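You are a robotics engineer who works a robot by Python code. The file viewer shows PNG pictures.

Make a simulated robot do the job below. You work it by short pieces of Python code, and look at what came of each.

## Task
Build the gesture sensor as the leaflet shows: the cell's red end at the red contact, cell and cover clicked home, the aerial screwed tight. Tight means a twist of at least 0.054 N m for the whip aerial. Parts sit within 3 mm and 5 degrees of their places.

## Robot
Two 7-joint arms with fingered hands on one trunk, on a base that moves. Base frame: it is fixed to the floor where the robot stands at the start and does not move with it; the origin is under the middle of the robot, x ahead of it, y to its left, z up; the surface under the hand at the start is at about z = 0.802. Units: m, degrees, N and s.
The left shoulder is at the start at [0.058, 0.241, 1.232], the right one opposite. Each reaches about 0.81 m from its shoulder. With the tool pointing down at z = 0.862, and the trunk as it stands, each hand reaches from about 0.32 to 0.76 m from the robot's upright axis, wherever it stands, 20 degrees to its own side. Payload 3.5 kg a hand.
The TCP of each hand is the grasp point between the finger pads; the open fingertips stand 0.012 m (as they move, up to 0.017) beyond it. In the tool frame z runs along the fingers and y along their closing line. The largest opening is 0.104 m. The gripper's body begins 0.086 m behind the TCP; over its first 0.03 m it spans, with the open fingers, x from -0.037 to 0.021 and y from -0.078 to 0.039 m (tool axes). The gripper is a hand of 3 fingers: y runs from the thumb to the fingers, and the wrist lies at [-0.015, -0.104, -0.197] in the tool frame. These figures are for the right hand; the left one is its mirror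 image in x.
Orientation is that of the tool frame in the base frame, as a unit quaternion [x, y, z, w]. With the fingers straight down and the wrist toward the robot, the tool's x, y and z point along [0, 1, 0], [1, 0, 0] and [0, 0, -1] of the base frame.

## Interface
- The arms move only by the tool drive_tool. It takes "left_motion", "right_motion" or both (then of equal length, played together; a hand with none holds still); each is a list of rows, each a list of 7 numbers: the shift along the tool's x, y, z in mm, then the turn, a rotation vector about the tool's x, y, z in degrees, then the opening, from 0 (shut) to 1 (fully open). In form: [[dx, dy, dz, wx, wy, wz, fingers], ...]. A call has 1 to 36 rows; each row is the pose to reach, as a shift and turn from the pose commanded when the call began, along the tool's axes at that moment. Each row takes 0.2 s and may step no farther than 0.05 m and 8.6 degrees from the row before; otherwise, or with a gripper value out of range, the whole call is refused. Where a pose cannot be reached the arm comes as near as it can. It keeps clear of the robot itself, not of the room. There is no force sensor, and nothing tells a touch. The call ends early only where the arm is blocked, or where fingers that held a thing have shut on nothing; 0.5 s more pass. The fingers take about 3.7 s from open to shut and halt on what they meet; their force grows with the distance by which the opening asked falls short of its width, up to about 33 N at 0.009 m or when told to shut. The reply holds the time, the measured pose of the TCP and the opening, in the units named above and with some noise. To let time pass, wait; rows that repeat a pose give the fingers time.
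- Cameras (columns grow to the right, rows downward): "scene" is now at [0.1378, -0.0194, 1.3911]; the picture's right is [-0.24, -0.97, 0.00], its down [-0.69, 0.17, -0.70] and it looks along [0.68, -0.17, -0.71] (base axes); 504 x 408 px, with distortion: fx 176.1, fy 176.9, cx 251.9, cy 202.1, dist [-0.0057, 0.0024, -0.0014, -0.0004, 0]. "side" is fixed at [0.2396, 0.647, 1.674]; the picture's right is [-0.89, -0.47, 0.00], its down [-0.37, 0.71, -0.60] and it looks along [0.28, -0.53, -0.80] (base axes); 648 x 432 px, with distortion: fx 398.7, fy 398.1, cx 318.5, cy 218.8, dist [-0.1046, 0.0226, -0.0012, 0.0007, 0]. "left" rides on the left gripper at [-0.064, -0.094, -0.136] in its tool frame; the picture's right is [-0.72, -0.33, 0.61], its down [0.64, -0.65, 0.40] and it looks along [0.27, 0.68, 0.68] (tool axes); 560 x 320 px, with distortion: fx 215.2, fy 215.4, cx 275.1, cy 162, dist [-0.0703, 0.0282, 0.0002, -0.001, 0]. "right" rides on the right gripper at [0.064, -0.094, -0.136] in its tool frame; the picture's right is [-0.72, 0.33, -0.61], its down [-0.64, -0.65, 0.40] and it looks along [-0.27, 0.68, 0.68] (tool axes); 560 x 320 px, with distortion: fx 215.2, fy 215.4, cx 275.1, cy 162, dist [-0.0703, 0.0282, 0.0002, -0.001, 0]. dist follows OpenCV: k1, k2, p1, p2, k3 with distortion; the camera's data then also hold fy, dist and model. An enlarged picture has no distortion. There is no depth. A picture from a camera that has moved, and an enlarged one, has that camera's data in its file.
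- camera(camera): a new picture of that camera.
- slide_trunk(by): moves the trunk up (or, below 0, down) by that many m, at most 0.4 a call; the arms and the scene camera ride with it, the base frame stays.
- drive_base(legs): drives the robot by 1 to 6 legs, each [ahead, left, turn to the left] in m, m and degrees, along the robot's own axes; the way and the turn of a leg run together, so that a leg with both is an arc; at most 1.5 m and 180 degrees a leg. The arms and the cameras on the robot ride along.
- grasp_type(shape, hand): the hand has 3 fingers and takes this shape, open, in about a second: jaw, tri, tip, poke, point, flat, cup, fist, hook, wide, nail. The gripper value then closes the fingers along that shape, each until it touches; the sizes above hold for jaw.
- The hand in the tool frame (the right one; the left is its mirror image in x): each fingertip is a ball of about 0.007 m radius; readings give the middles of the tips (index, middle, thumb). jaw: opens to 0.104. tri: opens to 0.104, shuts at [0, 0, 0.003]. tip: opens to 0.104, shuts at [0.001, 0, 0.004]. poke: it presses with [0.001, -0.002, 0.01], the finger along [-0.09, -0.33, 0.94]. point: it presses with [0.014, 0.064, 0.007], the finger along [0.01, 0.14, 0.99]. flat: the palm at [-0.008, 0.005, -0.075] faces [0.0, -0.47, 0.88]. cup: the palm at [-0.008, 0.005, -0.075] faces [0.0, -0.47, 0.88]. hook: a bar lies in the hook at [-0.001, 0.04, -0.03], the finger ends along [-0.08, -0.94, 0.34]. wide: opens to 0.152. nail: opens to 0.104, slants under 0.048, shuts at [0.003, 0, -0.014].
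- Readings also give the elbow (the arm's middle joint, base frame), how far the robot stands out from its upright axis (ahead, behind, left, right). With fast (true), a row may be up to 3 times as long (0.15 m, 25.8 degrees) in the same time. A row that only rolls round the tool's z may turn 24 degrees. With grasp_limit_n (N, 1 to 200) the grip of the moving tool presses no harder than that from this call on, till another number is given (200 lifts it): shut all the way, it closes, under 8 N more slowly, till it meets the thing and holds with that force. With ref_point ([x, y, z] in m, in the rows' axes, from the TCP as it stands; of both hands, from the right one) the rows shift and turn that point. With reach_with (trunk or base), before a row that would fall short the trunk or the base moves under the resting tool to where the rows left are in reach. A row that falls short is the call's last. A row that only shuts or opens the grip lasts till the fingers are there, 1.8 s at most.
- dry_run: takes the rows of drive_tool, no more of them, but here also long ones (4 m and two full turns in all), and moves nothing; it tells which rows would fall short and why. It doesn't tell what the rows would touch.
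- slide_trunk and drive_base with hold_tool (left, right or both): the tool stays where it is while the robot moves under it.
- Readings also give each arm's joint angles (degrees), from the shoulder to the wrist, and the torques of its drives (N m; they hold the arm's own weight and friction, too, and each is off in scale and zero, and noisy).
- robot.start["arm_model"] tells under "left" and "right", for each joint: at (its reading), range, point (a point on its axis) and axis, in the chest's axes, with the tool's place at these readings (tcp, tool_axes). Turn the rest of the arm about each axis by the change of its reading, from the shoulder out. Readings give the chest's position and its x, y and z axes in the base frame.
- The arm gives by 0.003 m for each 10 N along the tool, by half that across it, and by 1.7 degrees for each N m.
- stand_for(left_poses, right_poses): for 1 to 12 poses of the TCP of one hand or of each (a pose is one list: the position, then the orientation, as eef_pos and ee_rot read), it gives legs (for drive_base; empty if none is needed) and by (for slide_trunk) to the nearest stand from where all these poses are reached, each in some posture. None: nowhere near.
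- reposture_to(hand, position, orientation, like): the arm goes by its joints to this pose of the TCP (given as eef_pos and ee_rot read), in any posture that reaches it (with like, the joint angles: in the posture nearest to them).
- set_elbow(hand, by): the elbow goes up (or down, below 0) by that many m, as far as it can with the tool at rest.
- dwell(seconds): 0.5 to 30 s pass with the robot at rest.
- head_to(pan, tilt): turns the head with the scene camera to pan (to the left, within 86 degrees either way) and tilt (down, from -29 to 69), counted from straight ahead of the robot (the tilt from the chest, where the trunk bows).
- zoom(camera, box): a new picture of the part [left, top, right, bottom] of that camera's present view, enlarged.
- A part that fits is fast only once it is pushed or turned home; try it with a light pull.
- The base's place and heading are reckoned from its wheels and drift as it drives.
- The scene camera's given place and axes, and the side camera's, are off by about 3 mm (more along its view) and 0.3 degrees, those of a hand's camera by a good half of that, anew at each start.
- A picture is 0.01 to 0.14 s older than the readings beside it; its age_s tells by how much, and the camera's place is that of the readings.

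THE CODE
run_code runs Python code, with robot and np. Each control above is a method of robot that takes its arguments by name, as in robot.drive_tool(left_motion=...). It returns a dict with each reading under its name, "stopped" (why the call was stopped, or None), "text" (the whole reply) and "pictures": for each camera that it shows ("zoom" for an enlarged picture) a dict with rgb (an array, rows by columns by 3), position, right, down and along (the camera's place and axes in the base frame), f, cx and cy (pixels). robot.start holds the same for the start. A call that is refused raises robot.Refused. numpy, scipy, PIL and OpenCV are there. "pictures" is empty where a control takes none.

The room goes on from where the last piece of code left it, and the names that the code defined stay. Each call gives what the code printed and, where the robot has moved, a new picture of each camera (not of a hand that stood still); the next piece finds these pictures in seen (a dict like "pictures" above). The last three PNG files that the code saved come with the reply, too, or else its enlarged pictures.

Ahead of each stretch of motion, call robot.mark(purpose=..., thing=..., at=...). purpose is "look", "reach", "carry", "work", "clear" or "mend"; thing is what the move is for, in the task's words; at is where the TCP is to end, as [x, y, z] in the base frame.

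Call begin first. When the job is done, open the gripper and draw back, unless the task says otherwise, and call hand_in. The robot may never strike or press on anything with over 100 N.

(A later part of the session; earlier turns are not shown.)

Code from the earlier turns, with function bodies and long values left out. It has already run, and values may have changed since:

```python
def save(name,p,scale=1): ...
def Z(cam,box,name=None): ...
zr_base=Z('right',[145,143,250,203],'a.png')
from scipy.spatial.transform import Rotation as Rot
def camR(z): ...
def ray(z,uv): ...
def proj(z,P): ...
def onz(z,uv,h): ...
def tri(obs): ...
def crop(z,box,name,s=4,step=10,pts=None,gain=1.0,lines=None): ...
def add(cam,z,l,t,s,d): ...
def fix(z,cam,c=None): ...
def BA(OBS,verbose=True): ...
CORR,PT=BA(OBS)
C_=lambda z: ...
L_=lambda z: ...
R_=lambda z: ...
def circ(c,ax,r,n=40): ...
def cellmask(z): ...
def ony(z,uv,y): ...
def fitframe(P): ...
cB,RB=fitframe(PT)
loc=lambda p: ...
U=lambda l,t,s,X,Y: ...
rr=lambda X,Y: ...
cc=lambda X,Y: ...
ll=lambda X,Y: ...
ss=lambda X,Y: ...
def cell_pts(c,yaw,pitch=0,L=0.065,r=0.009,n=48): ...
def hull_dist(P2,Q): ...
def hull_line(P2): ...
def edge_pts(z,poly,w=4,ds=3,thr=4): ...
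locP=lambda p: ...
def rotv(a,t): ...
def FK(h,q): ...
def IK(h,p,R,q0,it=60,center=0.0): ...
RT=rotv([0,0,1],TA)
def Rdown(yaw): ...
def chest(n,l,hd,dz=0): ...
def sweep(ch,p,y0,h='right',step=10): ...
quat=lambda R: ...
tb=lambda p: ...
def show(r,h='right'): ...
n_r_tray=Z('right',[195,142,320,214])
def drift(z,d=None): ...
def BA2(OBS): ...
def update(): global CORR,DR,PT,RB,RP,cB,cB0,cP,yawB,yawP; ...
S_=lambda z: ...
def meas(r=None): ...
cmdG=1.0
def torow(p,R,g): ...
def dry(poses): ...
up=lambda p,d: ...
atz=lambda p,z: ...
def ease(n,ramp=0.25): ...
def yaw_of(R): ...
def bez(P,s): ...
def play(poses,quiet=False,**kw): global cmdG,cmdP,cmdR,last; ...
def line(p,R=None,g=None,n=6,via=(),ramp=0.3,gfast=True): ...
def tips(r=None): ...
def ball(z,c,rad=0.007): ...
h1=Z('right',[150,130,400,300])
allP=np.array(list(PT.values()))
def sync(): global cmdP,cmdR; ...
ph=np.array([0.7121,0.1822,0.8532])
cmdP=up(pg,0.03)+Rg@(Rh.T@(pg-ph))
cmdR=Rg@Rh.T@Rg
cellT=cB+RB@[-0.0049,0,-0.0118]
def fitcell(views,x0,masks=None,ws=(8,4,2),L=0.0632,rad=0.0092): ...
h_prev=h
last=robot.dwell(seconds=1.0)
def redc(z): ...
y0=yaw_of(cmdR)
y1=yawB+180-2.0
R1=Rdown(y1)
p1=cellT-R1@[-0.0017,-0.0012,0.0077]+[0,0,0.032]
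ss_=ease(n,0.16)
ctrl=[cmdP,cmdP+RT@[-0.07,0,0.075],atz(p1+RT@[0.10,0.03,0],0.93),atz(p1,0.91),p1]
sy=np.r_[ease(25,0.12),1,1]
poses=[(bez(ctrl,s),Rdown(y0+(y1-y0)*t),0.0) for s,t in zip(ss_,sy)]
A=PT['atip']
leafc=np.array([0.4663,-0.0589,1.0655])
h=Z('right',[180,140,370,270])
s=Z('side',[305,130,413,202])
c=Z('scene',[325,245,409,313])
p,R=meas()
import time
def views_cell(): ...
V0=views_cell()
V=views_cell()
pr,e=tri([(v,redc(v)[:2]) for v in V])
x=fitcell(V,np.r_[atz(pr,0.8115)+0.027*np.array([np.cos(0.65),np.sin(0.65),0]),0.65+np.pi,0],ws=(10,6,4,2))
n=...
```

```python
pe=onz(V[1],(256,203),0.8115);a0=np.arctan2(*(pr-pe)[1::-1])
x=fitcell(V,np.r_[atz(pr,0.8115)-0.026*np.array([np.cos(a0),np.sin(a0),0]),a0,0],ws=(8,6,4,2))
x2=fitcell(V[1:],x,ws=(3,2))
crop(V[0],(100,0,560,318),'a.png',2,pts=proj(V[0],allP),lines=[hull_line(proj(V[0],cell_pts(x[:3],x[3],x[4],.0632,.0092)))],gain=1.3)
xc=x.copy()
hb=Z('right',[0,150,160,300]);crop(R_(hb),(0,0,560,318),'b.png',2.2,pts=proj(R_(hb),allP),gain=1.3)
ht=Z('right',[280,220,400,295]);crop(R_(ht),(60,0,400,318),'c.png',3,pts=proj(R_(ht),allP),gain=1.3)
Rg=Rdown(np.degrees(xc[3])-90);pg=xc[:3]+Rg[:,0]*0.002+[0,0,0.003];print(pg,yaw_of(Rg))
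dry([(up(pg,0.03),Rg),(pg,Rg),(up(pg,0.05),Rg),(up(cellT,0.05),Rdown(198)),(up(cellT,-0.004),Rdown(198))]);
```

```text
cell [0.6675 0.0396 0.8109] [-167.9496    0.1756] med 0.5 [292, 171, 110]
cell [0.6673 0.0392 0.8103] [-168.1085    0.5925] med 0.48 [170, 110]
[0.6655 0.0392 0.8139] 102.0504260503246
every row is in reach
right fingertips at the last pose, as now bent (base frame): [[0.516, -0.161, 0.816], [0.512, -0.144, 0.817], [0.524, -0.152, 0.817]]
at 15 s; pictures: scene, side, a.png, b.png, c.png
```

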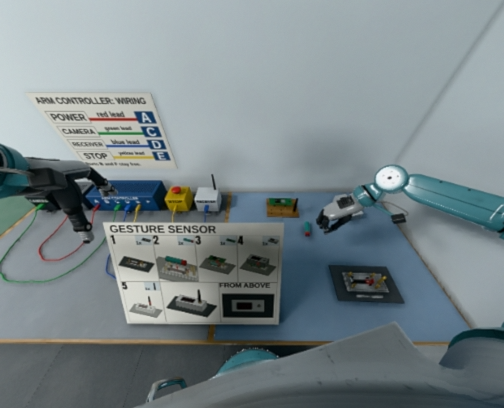

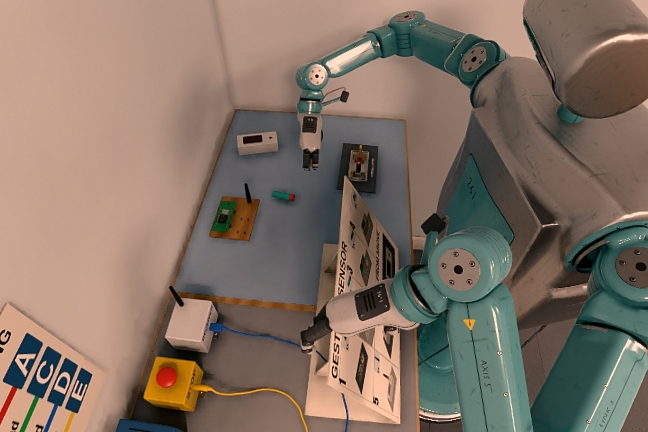

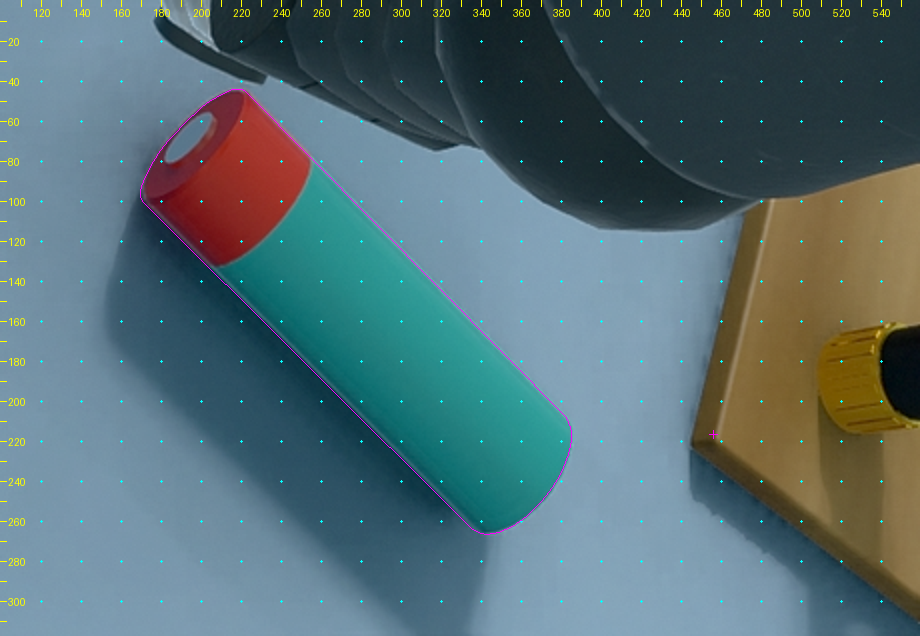

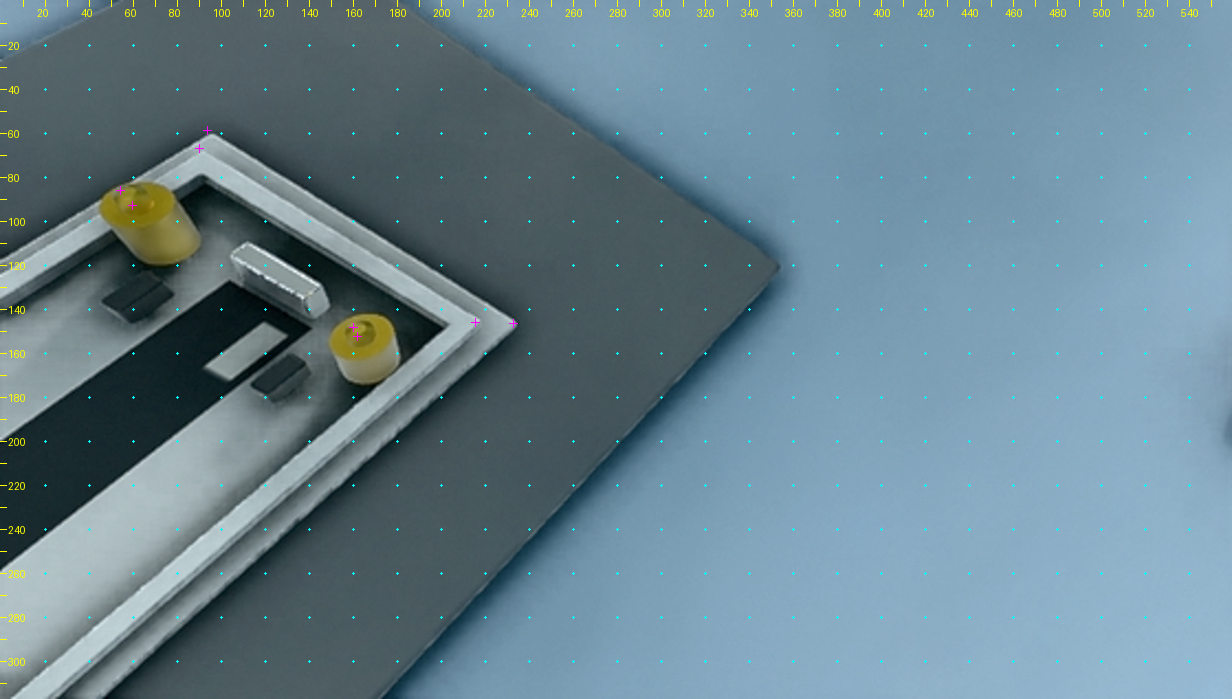

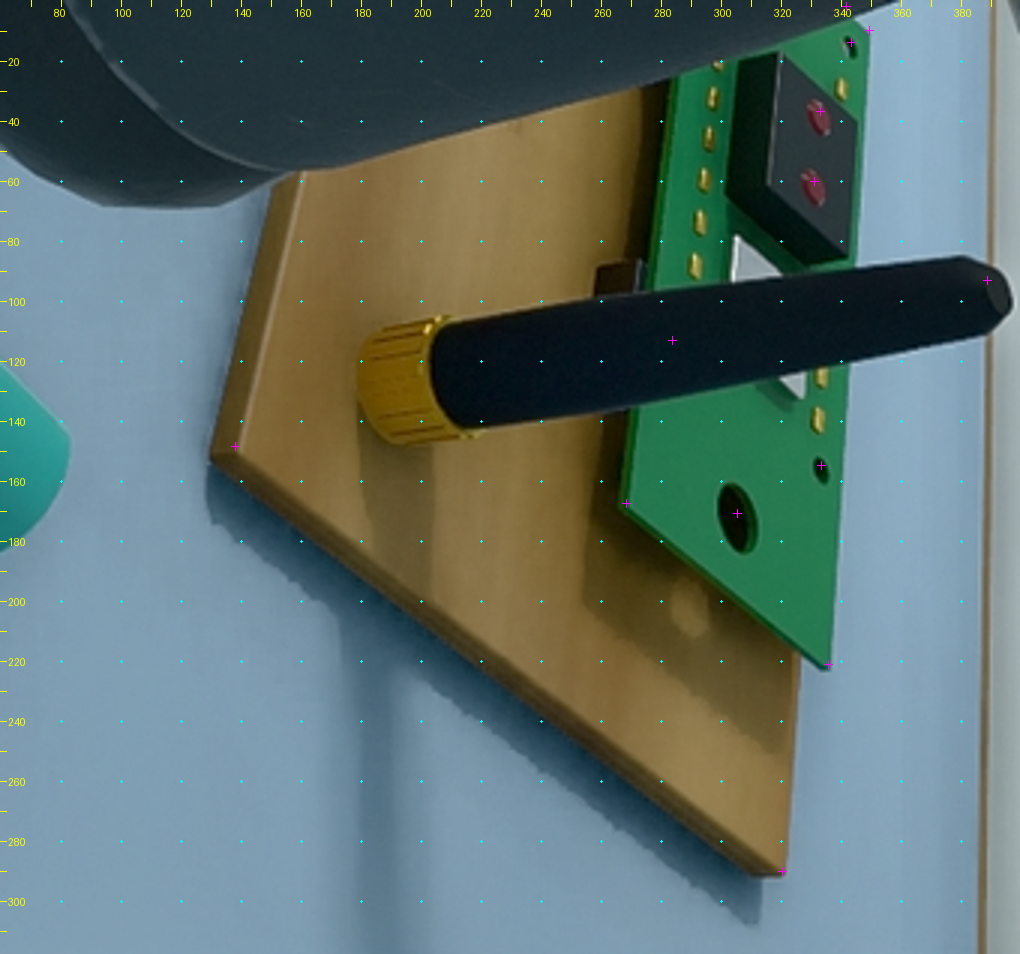

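```python
add('right',hb,0,0,2.2,dict(pNL=(136,205),pFL=(361,337),fNL=(212,135),fFL=(517,324)))
add('right',ht,60,0,3,dict(bNR=(628,507),bFR=(829,670),hB=(737,518),hFR=(821,470),lL=(819,117),lR=(813,187),hFL=(850,46),tNR=(239,452),tFR=(785,875)))
robot.mark(purpose='mend',thing='cell',at=pg.tolist())
r=play(line(pg,Rg,0.28,n=11,via=[atz(pg,0.91),up(pg,0.05),up(pg,0.015)]))
h=Z('right',[190,150,350,260]);s=Z('side',[230,160,338,232]);c=Z('scene',[262,190,346,258])
V=[R_(h),S_(s),C_(c)]
for z,n,b,sc in ((V[0],'a.png',(80,0,480,318),2.5),(V[1],'b.png',(200,100,450,300),3),(V[2],'c.png',(180,140,380,300),5)):
    crop(z,b,n,sc,lines=[hull_line(proj(z,cell_pts(xc[:3],xc[3],xc[4],.0632,.0092)))]+[ball(z,t) for t in tips()],gain=1.4)
print(tips())
```

```text
stopped None t 17.3
  right_eef_pos [0.6647, 0.0396, 0.816]
  right_ee_rot [-0.104, 0.995, 0.002, 0.0]
  right_width 0.0275
  right_fingertips [[0.0054, 0.0208, 0.0039], [-0.0113, 0.0218, 0.0032], [-0.0006, -0.0224, 0.0031]]
  right_joint angles [43.8, 53.4, -50.7, 74.5, 98.9, -57.8, -66.9]
  right_joint torques [11.06, 6.16, 4.8, 1.95, 0.49, 0.26, 0.06]
  chest position [0.1076, 0.047, 1.2334]
  robot x, y, heading [0.0765, 0.0189, 35.1]
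  elbow(table) [ 0.384 -0.414  1.091]
  err mm [-0.8  0.4  2.1] deg [ 0.23  0.02 -0.12] w 0.0275 stopped None
  * right joints allow a turn about the tool's z of [230.0, -70.0]
[[0.6551 0.0588 0.8122]
 [0.6712 0.0633 0.8129]
 [0.6699 0.0178 0.8128]]
at 17 s; pictures: scene, right, side, a.png, b.png, c.png
```

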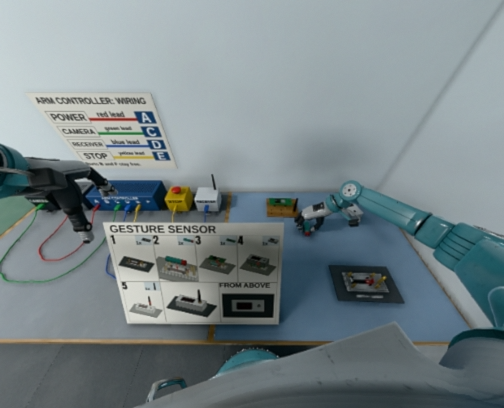

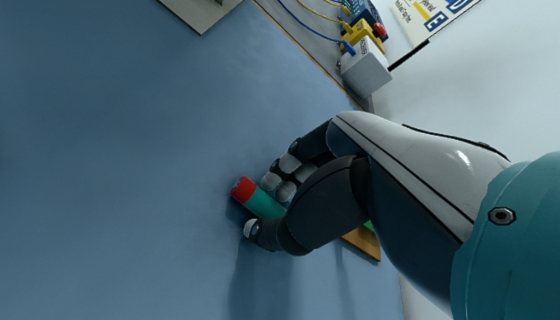

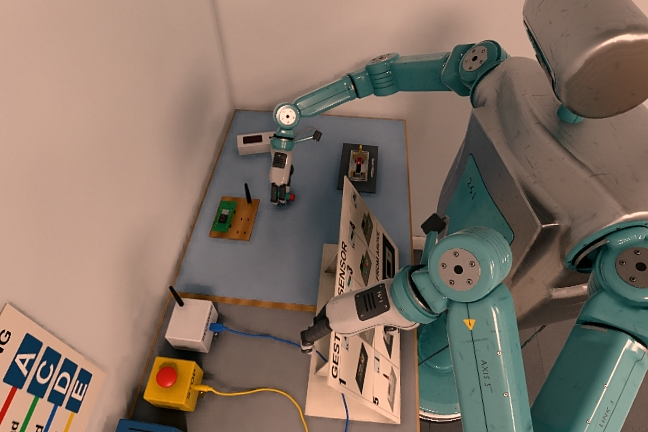

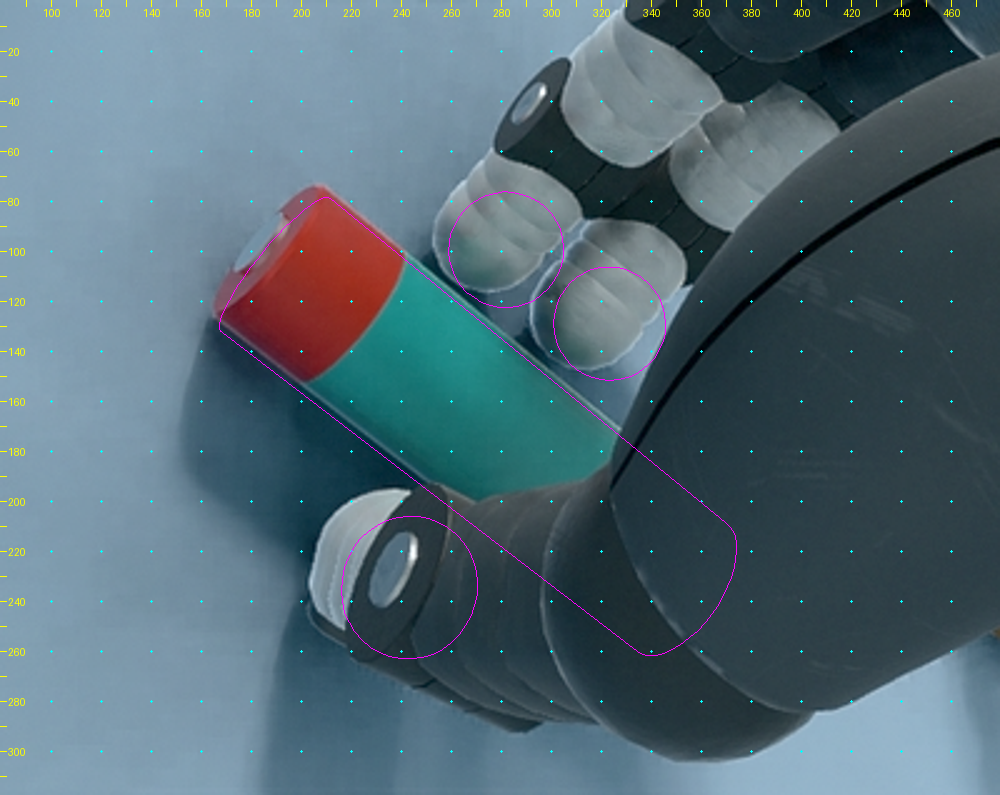

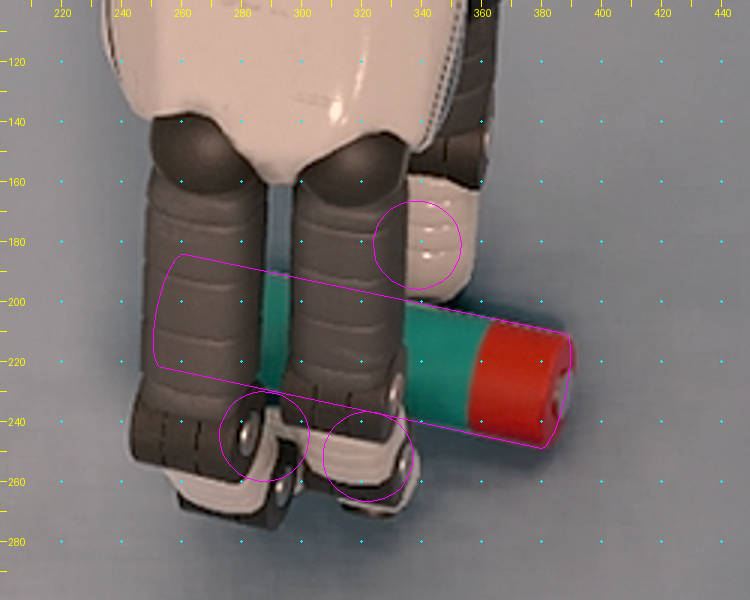

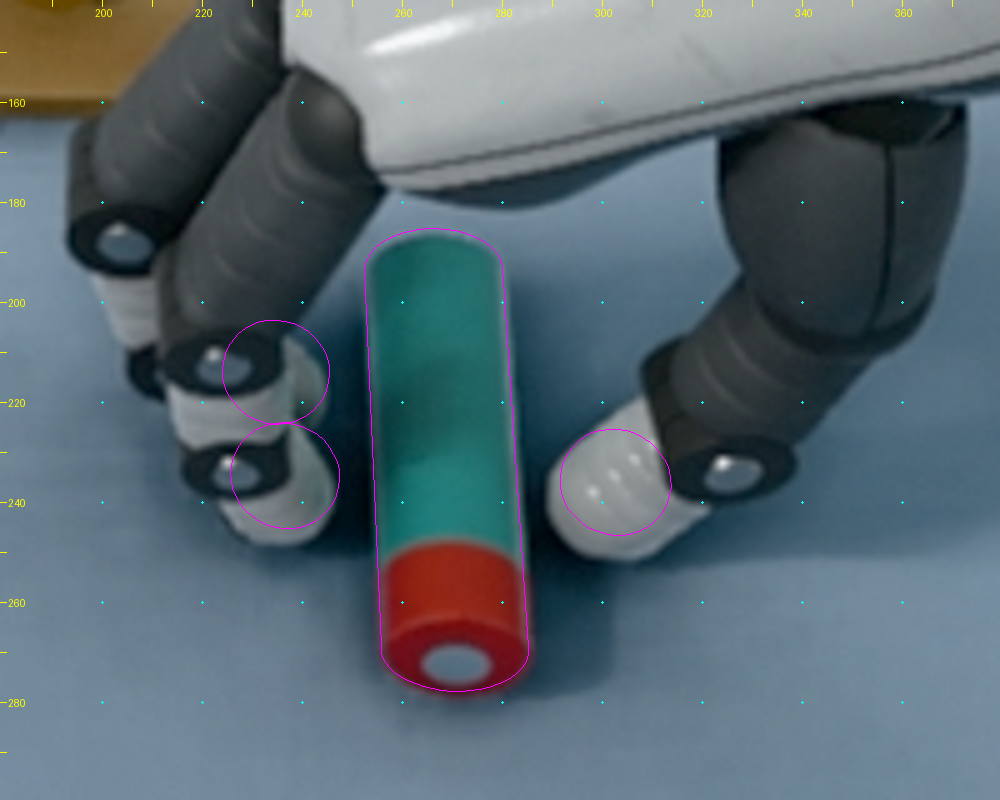

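```python
def rel(z,p,q):
    R=Rot.from_quat(q).as_matrix();return R.T@(np.array(z['position'])-p)*1000,np.degrees(Rot.from_matrix(R.T@camR(z)).as_rotvec())
print(rel(zr_base,robot.start['right_eef_pos'],robot.start['right_ee_rot']),rel(robot.start['pictures']['right'],robot.start['right_eef_pos'],robot.start['right_ee_rot']))
print(rel(n_r_tray,[0.514, 0.0865, 1.0753],[0.459, 0.889, 0.0, 0.0]))
print(rel(h1,ph,[0.568,0.823,-0.004,0]))
print(rel(h_prev,[0.7114, 0.1813, 0.8573],[0.568, 0.823, 0.0, 0.002]))
print(rel(hb,[0.602, -0.0154, 0.916],[-0.178, 0.984, 0.002, 0.001]))
print(rel(h,last['right_eef_pos'],last['right_ee_rot']))
print(last['pictures'].keys())
for k,z in last['pictures'].items(): print(k,z['position'],z['along'])
print(h['position'],h['along'],seen['right']['position'])
for i in range(3):
    z=Z('right',[190,150,350,260]);print(z['position'],z['along'],redc(z))
save('a.png',z)
```

```text
(array([  64.2087,  -95.8739, -135.0854]), array([-38.7313,  48.1325, 134.3203])) (array([  64.2087,  -95.8739, -135.0854]), array([-38.7313,  48.1325, 134.3203]))
(array([  63.4748,  -94.3772, -136.6   ]), array([-38.7914,  47.8589, 134.3143]))
(array([  64.7473,  -96.2012, -134.6651]), array([-38.8335,  47.9052, 134.3449]))
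(array([  64.4533,  -96.0398, -134.6315]), array([-38.7666,  47.9507, 134.2942]))
(array([  64.7908,  -94.0756, -137.3118]), array([-38.6818,  47.8356, 134.3542]))
(array([  65.6275,  -93.1063, -134.7986]), array([-38.6251,  47.8391, 134.4098]))
dict_keys([])
[ 0.6198 -0.0656  0.9504] [ 0.1191  0.7256 -0.6777] [ 0.6198 -0.0656  0.9504]
[ 0.6198 -0.0656  0.9504] [ 0.1191  0.7256 -0.6777] (np.float64(208.47069664577958), np.float64(114.09583486914855), 2713)
[ 0.6198 -0.0656  0.9504] [ 0.1191  0.7256 -0.6777] (np.float64(207.93783881460064), np.float64(114.68521864835562), 2767)
[ 0.6198 -0.0656  0.9504] [ 0.1191  0.7256 -0.6777] (np.float64(208.52534221235663), np.float64(114.06030336662967), 2703)
at 17 s; pictures: a.png
```

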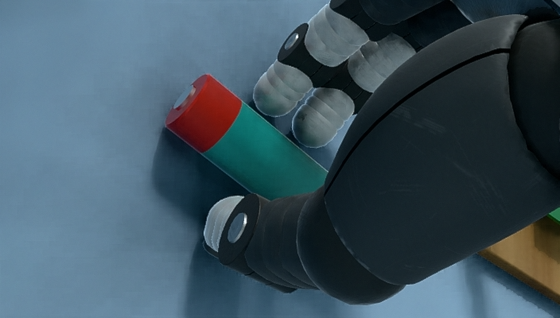

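```python
CAMOFF=np.array([0.0645,-0.0949,-0.1355]);CAMROT=Rot.from_rotvec(np.radians([-38.74,47.92,134.34])).as_matrix()
def tcp_cam(z):
    R=camR(z)@CAMROT.T;return np.array(z['position'])-R@CAMOFF,R
print((tcp_cam(h)[0]-cmdP)*1000)
p2=up(cmdP,-0.0012)
r=play([(p2,cmdR,cmdG),(p2,cmdR,0.0),(p2,cmdR,0.0)],grasp_limit_n=12)
h=Z('right',[190,150,350,260]);print(redc(h),(tcp_cam(h)[0]-cmdP)*1000)
if 0.011<r['right_width']<0.02:
    r=play(line(up(cmdP,0.018),n=3))
h=Z('right',[190,150,350,260]);s=Z('side',[230,160,338,232]);c=Z('scene',[262,190,346,258]);print(redc(h),(tcp_cam(h)[0]-cmdP)*1000)
V=[R_(h),S_(s),C_(c)]
x=fitcell(V,np.r_[up(xc[:3],0.018),xc[3:]],ws=(8,6,4,2))
p,R=tcp_cam(h);print('in tool',R.T@(x[:3]-p)*1000,np.degrees(x[3])-yaw_of(R)+270)
for z,n,b,sc in ((V[0],'a.png',(80,0,480,318),2.5),(V[1],'b.png',(200,80,450,280),3),(V[2],'c.png',(180,130,380,290),5)):
    crop(z,b,n,sc,lines=[hull_line(proj(z,cell_pts(x[:3],x[3],x[4],.0632,.0092)))]+[ball(z,t) for t in tips()],gain=1.4)
```

```text
[-2.4222  1.6462  1.1648]
stopped None t 18.7
  right_eef_pos [0.6652, 0.0379, 0.8139]
  right_ee_rot [-0.105, 0.995, -0.001, -0.001]
  right_width 0.011
  right_fingertips [[0.0063, 0.0118, 0.0036], [-0.0112, 0.0134, 0.0037], [0.0004, -0.017, 0.003]]
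  right_joint angles [43.9, 53.4, -50.6, 74.3, 98.8, -57.9, -66.9]
  right_joint torques [10.24, 4.72, 3.9, 1.61, 0.51, 0.33, 0.02]
  chest position [0.1073, 0.0469, 1.2335]
  robot x, y, heading [0.0765, 0.0188, 35.1]
  elbow(table) [ 0.384 -0.414  1.091]
  err mm [-0.3 -1.3  1.2] deg [-0.13  0.1  -0.  ] w 0.011 stopped None
  * right joints allow a turn about the tool's z of [230.0, -70.0]
(np.float64(204.87642857142856), np.float64(116.24785714285714), 2800) [-0.1824 -0.6226  1.5985]
(np.float64(204.5563751317176), np.float64(116.67017913593256), 2847) [-0.1824 -0.6226  1.5985]
cell [0.6524 0.0393 0.8302] [-169.5116    8.5655] med 0.54 [34, 10, 105]
in tool [ 12.5165   3.3364 -15.8971] -1.3984170793245312
at 19 s; pictures: scene, right, side, a.png, b.png, c.png
```

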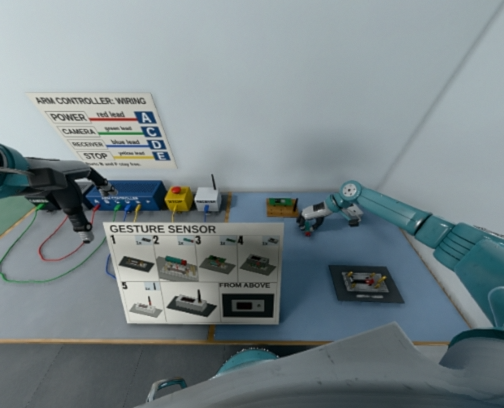

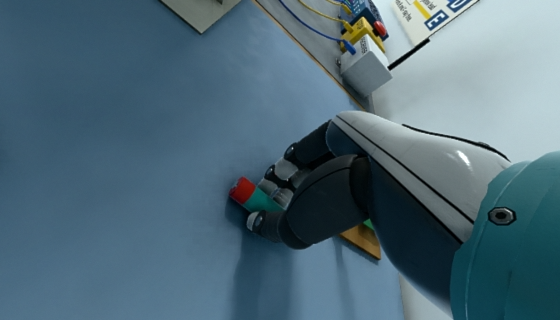

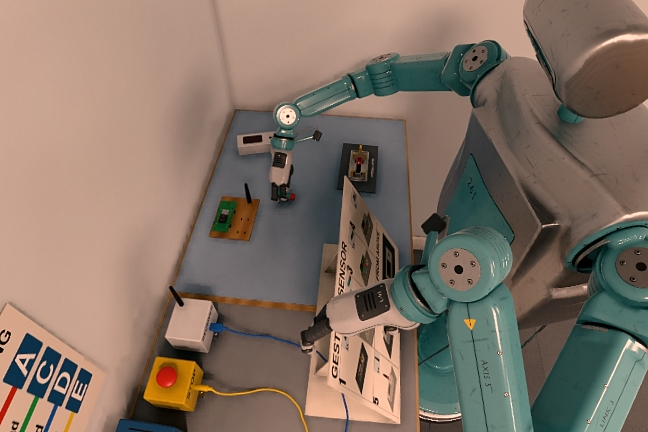

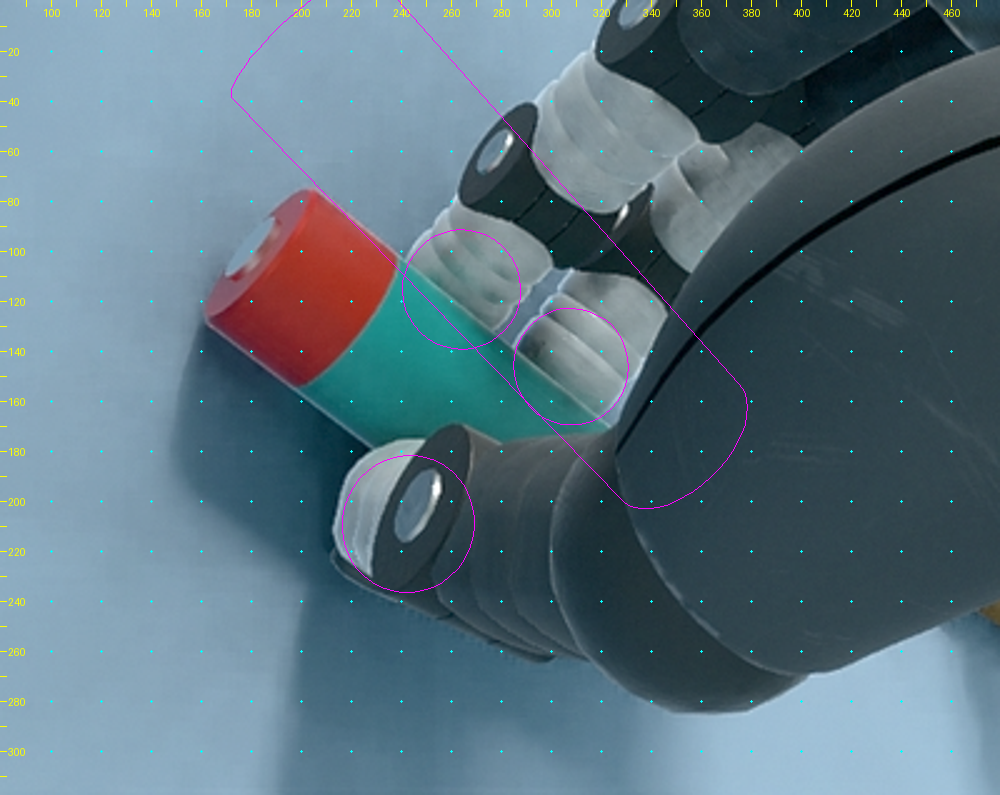

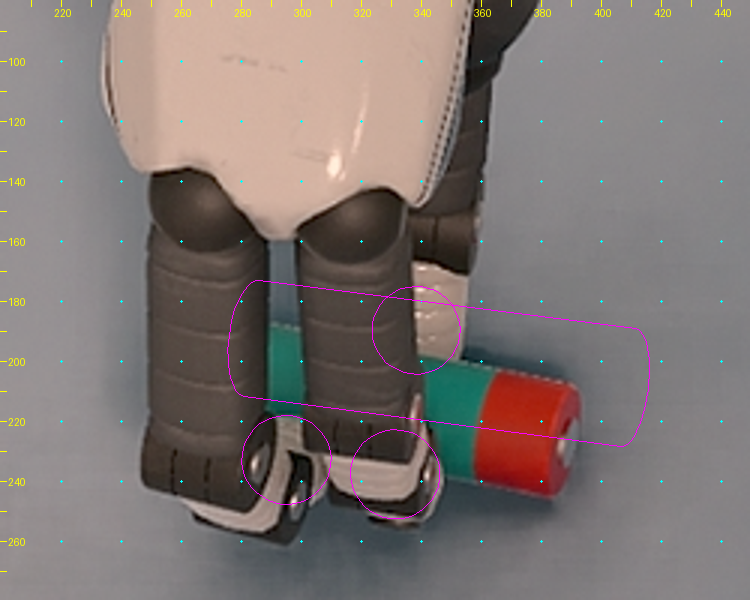

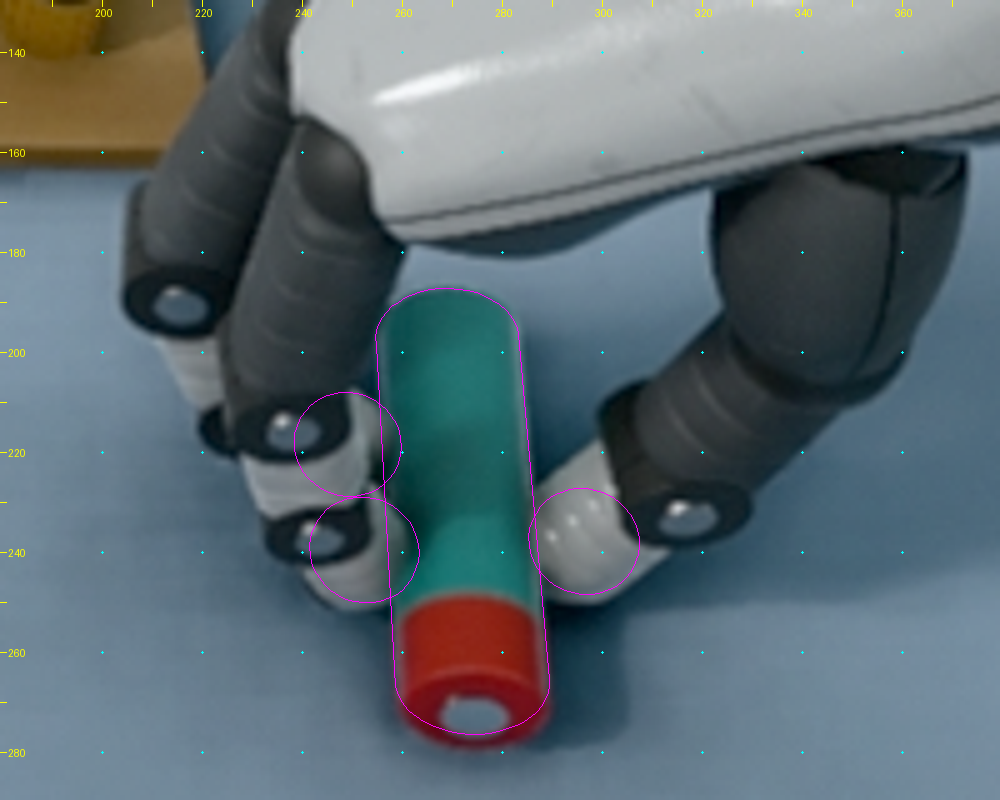

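```python
x=fitcell(V,xc+[0,-0.001,0,0.03,0],ws=(6,4,3,2))
p,R=tcp_cam(h);print('in tool',R.T@(x[:3]-p)*1000,np.degrees(x[3])-yaw_of(R)+270)
def toolcam(z):
    z2=dict(z);z2['position']=CAMOFF;z2['right'],z2['down'],z2['along']=CAMROT.T;return fix(z2,'right')
for zz in (h_prev,h):
    fitcell([toolcam(zz)],[-0.0017,-0.001,0.006,-0.03,0],ws=(6,4,3,2))
for nm,o in dict(DIP=[(V[0],U(80,0,2.5,497,152)),(V[1],U(200,80,3,428,470)),(V[2],U(180,130,5,335,537))],IP=[(V[0],U(80,0,2.5,418,505)),(V[1],U(200,80,3,476,235)),(V[2],U(180,130,5,688,517))]).items():
    P,e=tri(o);print(nm,P,e,R.T@(P-p)*1000)
print('thumb tip',tri([(V[0],U(80,0,2.5,398,505)),(V[1],U(200,80,3,412,318)),(V[2],U(180,130,5,568,540))]))
```

```text
cell [0.6678 0.0369 0.8098] [-167.2869    0.7038] med 0.44 [114, 69, 109]
in tool [-2.0104 -2.1176  4.5388] 0.8263005183786163
cell [-0.0018  0.0008  0.0099] [-4.1667 -4.6982] med 0.25 [144]
cell [-0.0021 -0.0011  0.006 ] [-2.5016 -3.0166] med 0.07 [117]
DIP [0.6462 0.0537 0.8238] [0.3 0.6 0.7] [15.6732 18.6866 -9.4904]
IP [0.6619 0.0117 0.8288] [0.2 0.8 0.7] [  8.8911 -25.5787 -14.4703]
thumb tip (array([0.6672, 0.0219, 0.8125]), array([1.7, 2.2, 1.5]))
at 19 s; pictures: none, as the robot has not moved
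```

```python
robot.mark(purpose='carry',thing='cell',at=up(cellT,0.0045).tolist())
h_g=h
y0=yaw_of(cmdR)
r=play(line(cmdP+RT@[-0.02,-0.02,0.025],Rdown(y0+14),n=5,via=[up(cmdP,0.02)]))
h=Z('right',[190,150,350,260]);s=Z('side',[240,150,348,222]);c=Z('scene',[270,195,354,263]);print(redc(h_g),redc(h),(tcp_cam(h)[0]-cmdP)*1000)
fitcell([toolcam(h)],[-0.0017,-0.001,0.006,-0.03,0],ws=(6,4,3,2))
V=[R_(h),S_(s),C_(c)];p,R=tcp_cam(h)
x=fitcell(V,np.r_[p+R@[-0.002,-0.002,0.0045],np.radians(yaw_of(R)+91),0],ws=(8,6,4,2))
print('in tool',R.T@(x[:3]-p)*1000,np.degrees(x[3])-yaw_of(R)-90)
for z,n,b,sc in ((V[0],'a.png',(80,0,480,318),2.5),(V[1],'b.png',(200,100,450,300),3),(V[2],'c.png',(160,120,380,300),4)):
    crop(z,b,n,sc,lines=[hull_line(proj(z,cell_pts(x[:3],x[3],x[4],.0632,.0092)))],gain=1.4)
```

```text
stopped None t 20.2
  right_eef_pos [0.6532, 0.0133, 0.8378]
  right_ee_rot [-0.223, 0.975, 0.0, 0.001]
  right_width 0.0112
  right_fingertips [[0.0064, 0.0127, 0.0039], [-0.0112, 0.0134, 0.0037], [0.0004, -0.017, 0.003]]
  right_joint angles [44.9, 56.3, -49.3, 75.6, 103.0, -68.5, -79.4]
  right_joint torques [11.83, 5.66, 4.86, 1.24, 0.64, 0.02, 0.08]
  chest position [0.1076, 0.047, 1.2334]
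  robot x, y, heading [0.0765, 0.0188, 35.1]
  elbow(table) [ 0.379 -0.423  1.1  ]
  err mm [-1.  -0.   0.1] deg [ 0.03 -0.11 -0.28] w 0.0112 stopped None
  * right joints allow a turn about the tool's z of [220.0, -110.0]
(np.float64(204.5563751317176), np.float64(116.67017913593256), 2847) (np.float64(204.50227034579112), np.float64(118.43765281173594), 2863) [-0.419  -0.1634  0.4524]
cell [-0.0029  0.      0.0067] [-1.32   0.721] med 0.19 [125]
cell [0.6554 0.0122 0.8338] [207.8797   0.4701] med 0.43 [122, 102, 75]
in tool [-1.0595 -1.569   4.3505] 1.9973284794609043
at 20 s; pictures: scene, right, side, a.png, b.png, c.png
```

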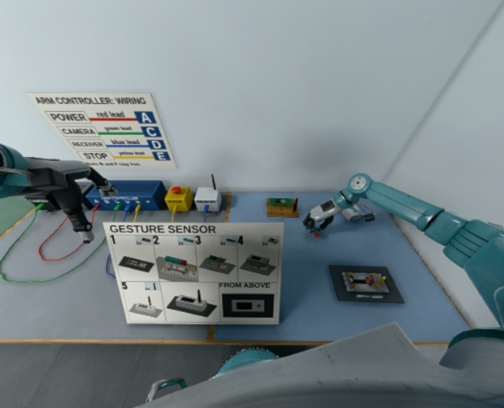

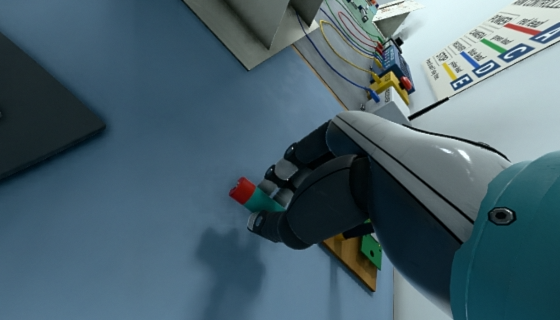

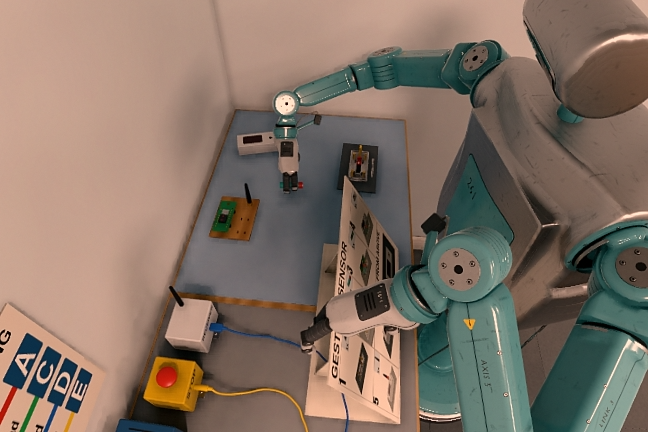

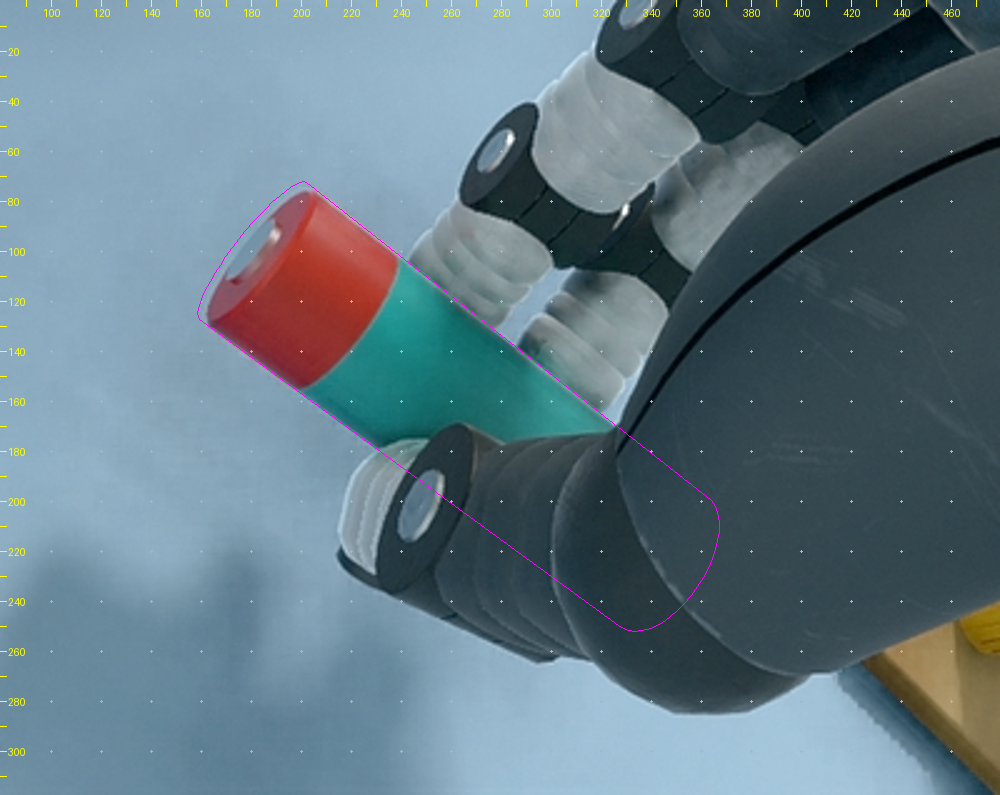

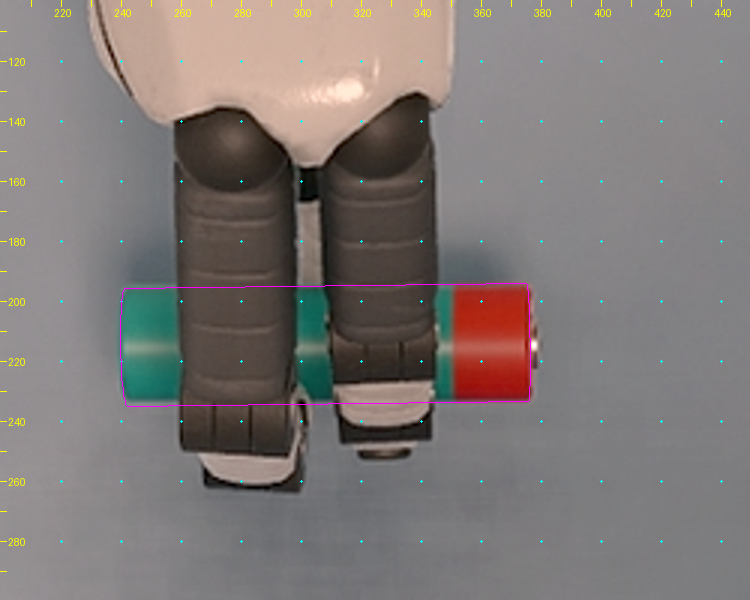

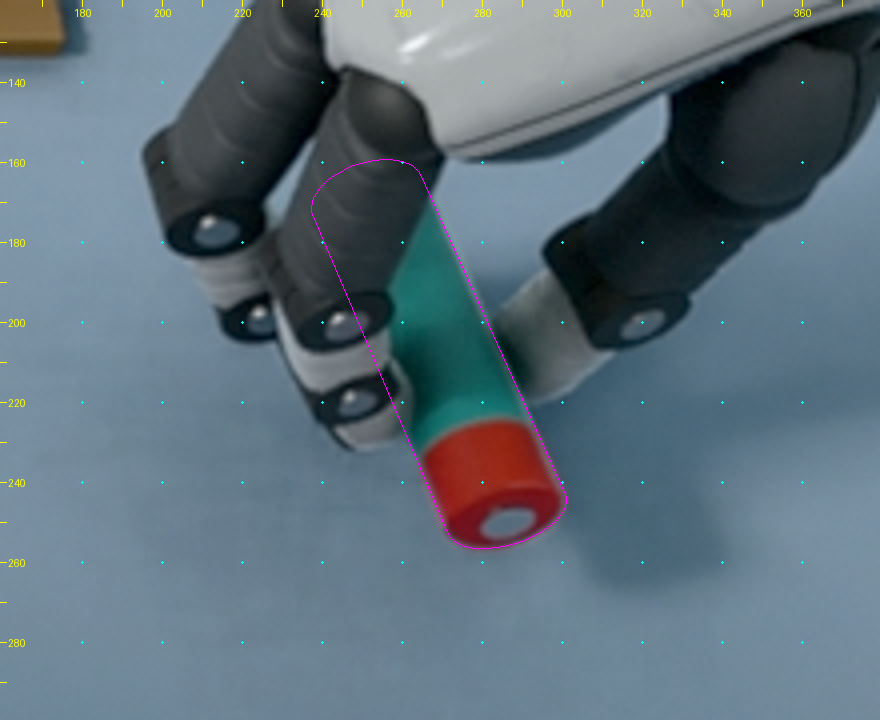

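```python
update();allP=np.array(list(PT.values()));cellT=cB+RB@[-0.0046,0,-0.0118]
y0=yaw_of(cmdR);y1=yawB+180-1.5
R1=Rdown(y1);p1=cellT-R1@[-0.0018,-0.0016,0.0045]+[0,0,0.023]
n=16;ss_=ease(n,0.25);sy=np.r_[ease(13,0.2),1,1,1];print(np.diff(sy).max()*(y1-y0))
ctrl=[cmdP,atz(cmdP*0.6+p1*0.4,0.87),atz(p1,0.89),atz(p1,0.875),p1]
poses=[(bez(ctrl,s),Rdown(y0+(y1-y0)*t),0.0) for s,t in zip(ss_,sy)]
print([loc(p[0]).round(0).tolist() for p in poses[8:]])
r=play(poses)
def look3():
    global h,s,c,V
    h=Z('right',[180,140,370,270]);s=Z('side',[305,130,413,202]);c=Z('scene',[325,245,409,313]);V=[R_(h),S_(s),C_(c)]
    print('cam-tcp err',((tcp_cam(h)[0]-cmdP)*1000).round(1))
def cellcheck(x0=None,ws=(6,4,2)):
    global x
    p,R=tcp_cam(h)
    x=fitcell(V,np.r_[p+R@[-0.0018,-0.0016,0.0045],np.radians(yaw_of(R)+91.5),0.0] if x0 is None else x0,ws=ws)
    print('in tool',R.T@(x[:3]-p)*1000,'in base',loc(x[:3]),np.degrees(x[3])-yawB+90)
    for z,n,b,sc in ((V[0],'a.png',(60,0,460,318),2.8),(V[1],'b.png',(200,60,460,330),4),(V[2],'c.png',(90,100,400,300),3.7)):
        crop(z,b,n,sc,pts=proj(z,allP),lines=[hull_line(proj(z,cell_pts(x[:3],x[3],x[4],.0632,.0092)))],gain=1.4)
look3();cellcheck()
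```

```text
rms 0.6522940638256288
[[-0.14  3.81 -1.57 -0.16 -0.33 -0.22]
 [-0.45 -1.65  1.59 -0.16  0.21  0.01]
 [-0.82 -0.18 -0.1  -0.14 -0.05 -0.04]
 [-0.16 -0.37  2.98 -0.12 -0.11  0.  ]] [0.9688 0.5773] -0.28254810569361966
base [ 0.5218 -0.1565  0.8349] 19.758769740791518 board [0.7674 0.1891 0.8164] 20.62752289385436
7.362562641216229
[[-18.0, 24.0, 876.0], [-12.0, 13.0, 874.0], [-7.0, 6.0, 871.0], [-5.0, 1.0, 867.0], [-3.0, -1.0, 861.0], [-3.0, -2.0, 856.0], [-3.0, -2.0, 852.0], [-3.0, -2.0, 851.0]]
stopped None t 23.7
  right_eef_pos [0.5195, -0.1562, 0.8504]
  right_ee_rot [0.811, -0.585, 0.0, 0.001]
  right_width 0.0112
  right_fingertips [[0.0053, 0.0129, 0.0042], [-0.0109, 0.0114, 0.0043], [0.0004, -0.017, 0.003]]
  right_joint angles [35.0, 74.3, -54.7, 105.4, 95.4, -97.3, -136.0]
  right_joint torques [6.84, 7.93, 4.21, 0.94, 0.46, -0.33, 0.0]
  chest position [0.1081, 0.0456, 1.2335]
  robot x, y, heading [0.0765, 0.0189, 35.1]
  elbow(table) [ 0.325 -0.484  1.153]
  err mm [ 0.2 -1.8 -0.2] deg [-0.09  0.07  0.13] w 0.0112 stopped None
  * right joints allow a turn about the tool's z of [170.0, -60.0]
cam-tcp err [-0.8 -0.1 -0.8]
cell [ 0.5192 -0.1525  0.8457] [-72.4832  -1.5277] med 0.48 [111, 135, 121]
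in tool [-1.6544 -1.3308  4.115 ] in base [ -4.6788  -1.0827 845.7024] -2.241963665470081
at 24 s; pictures: scene, right, side, a.png, b.png, c.png
```

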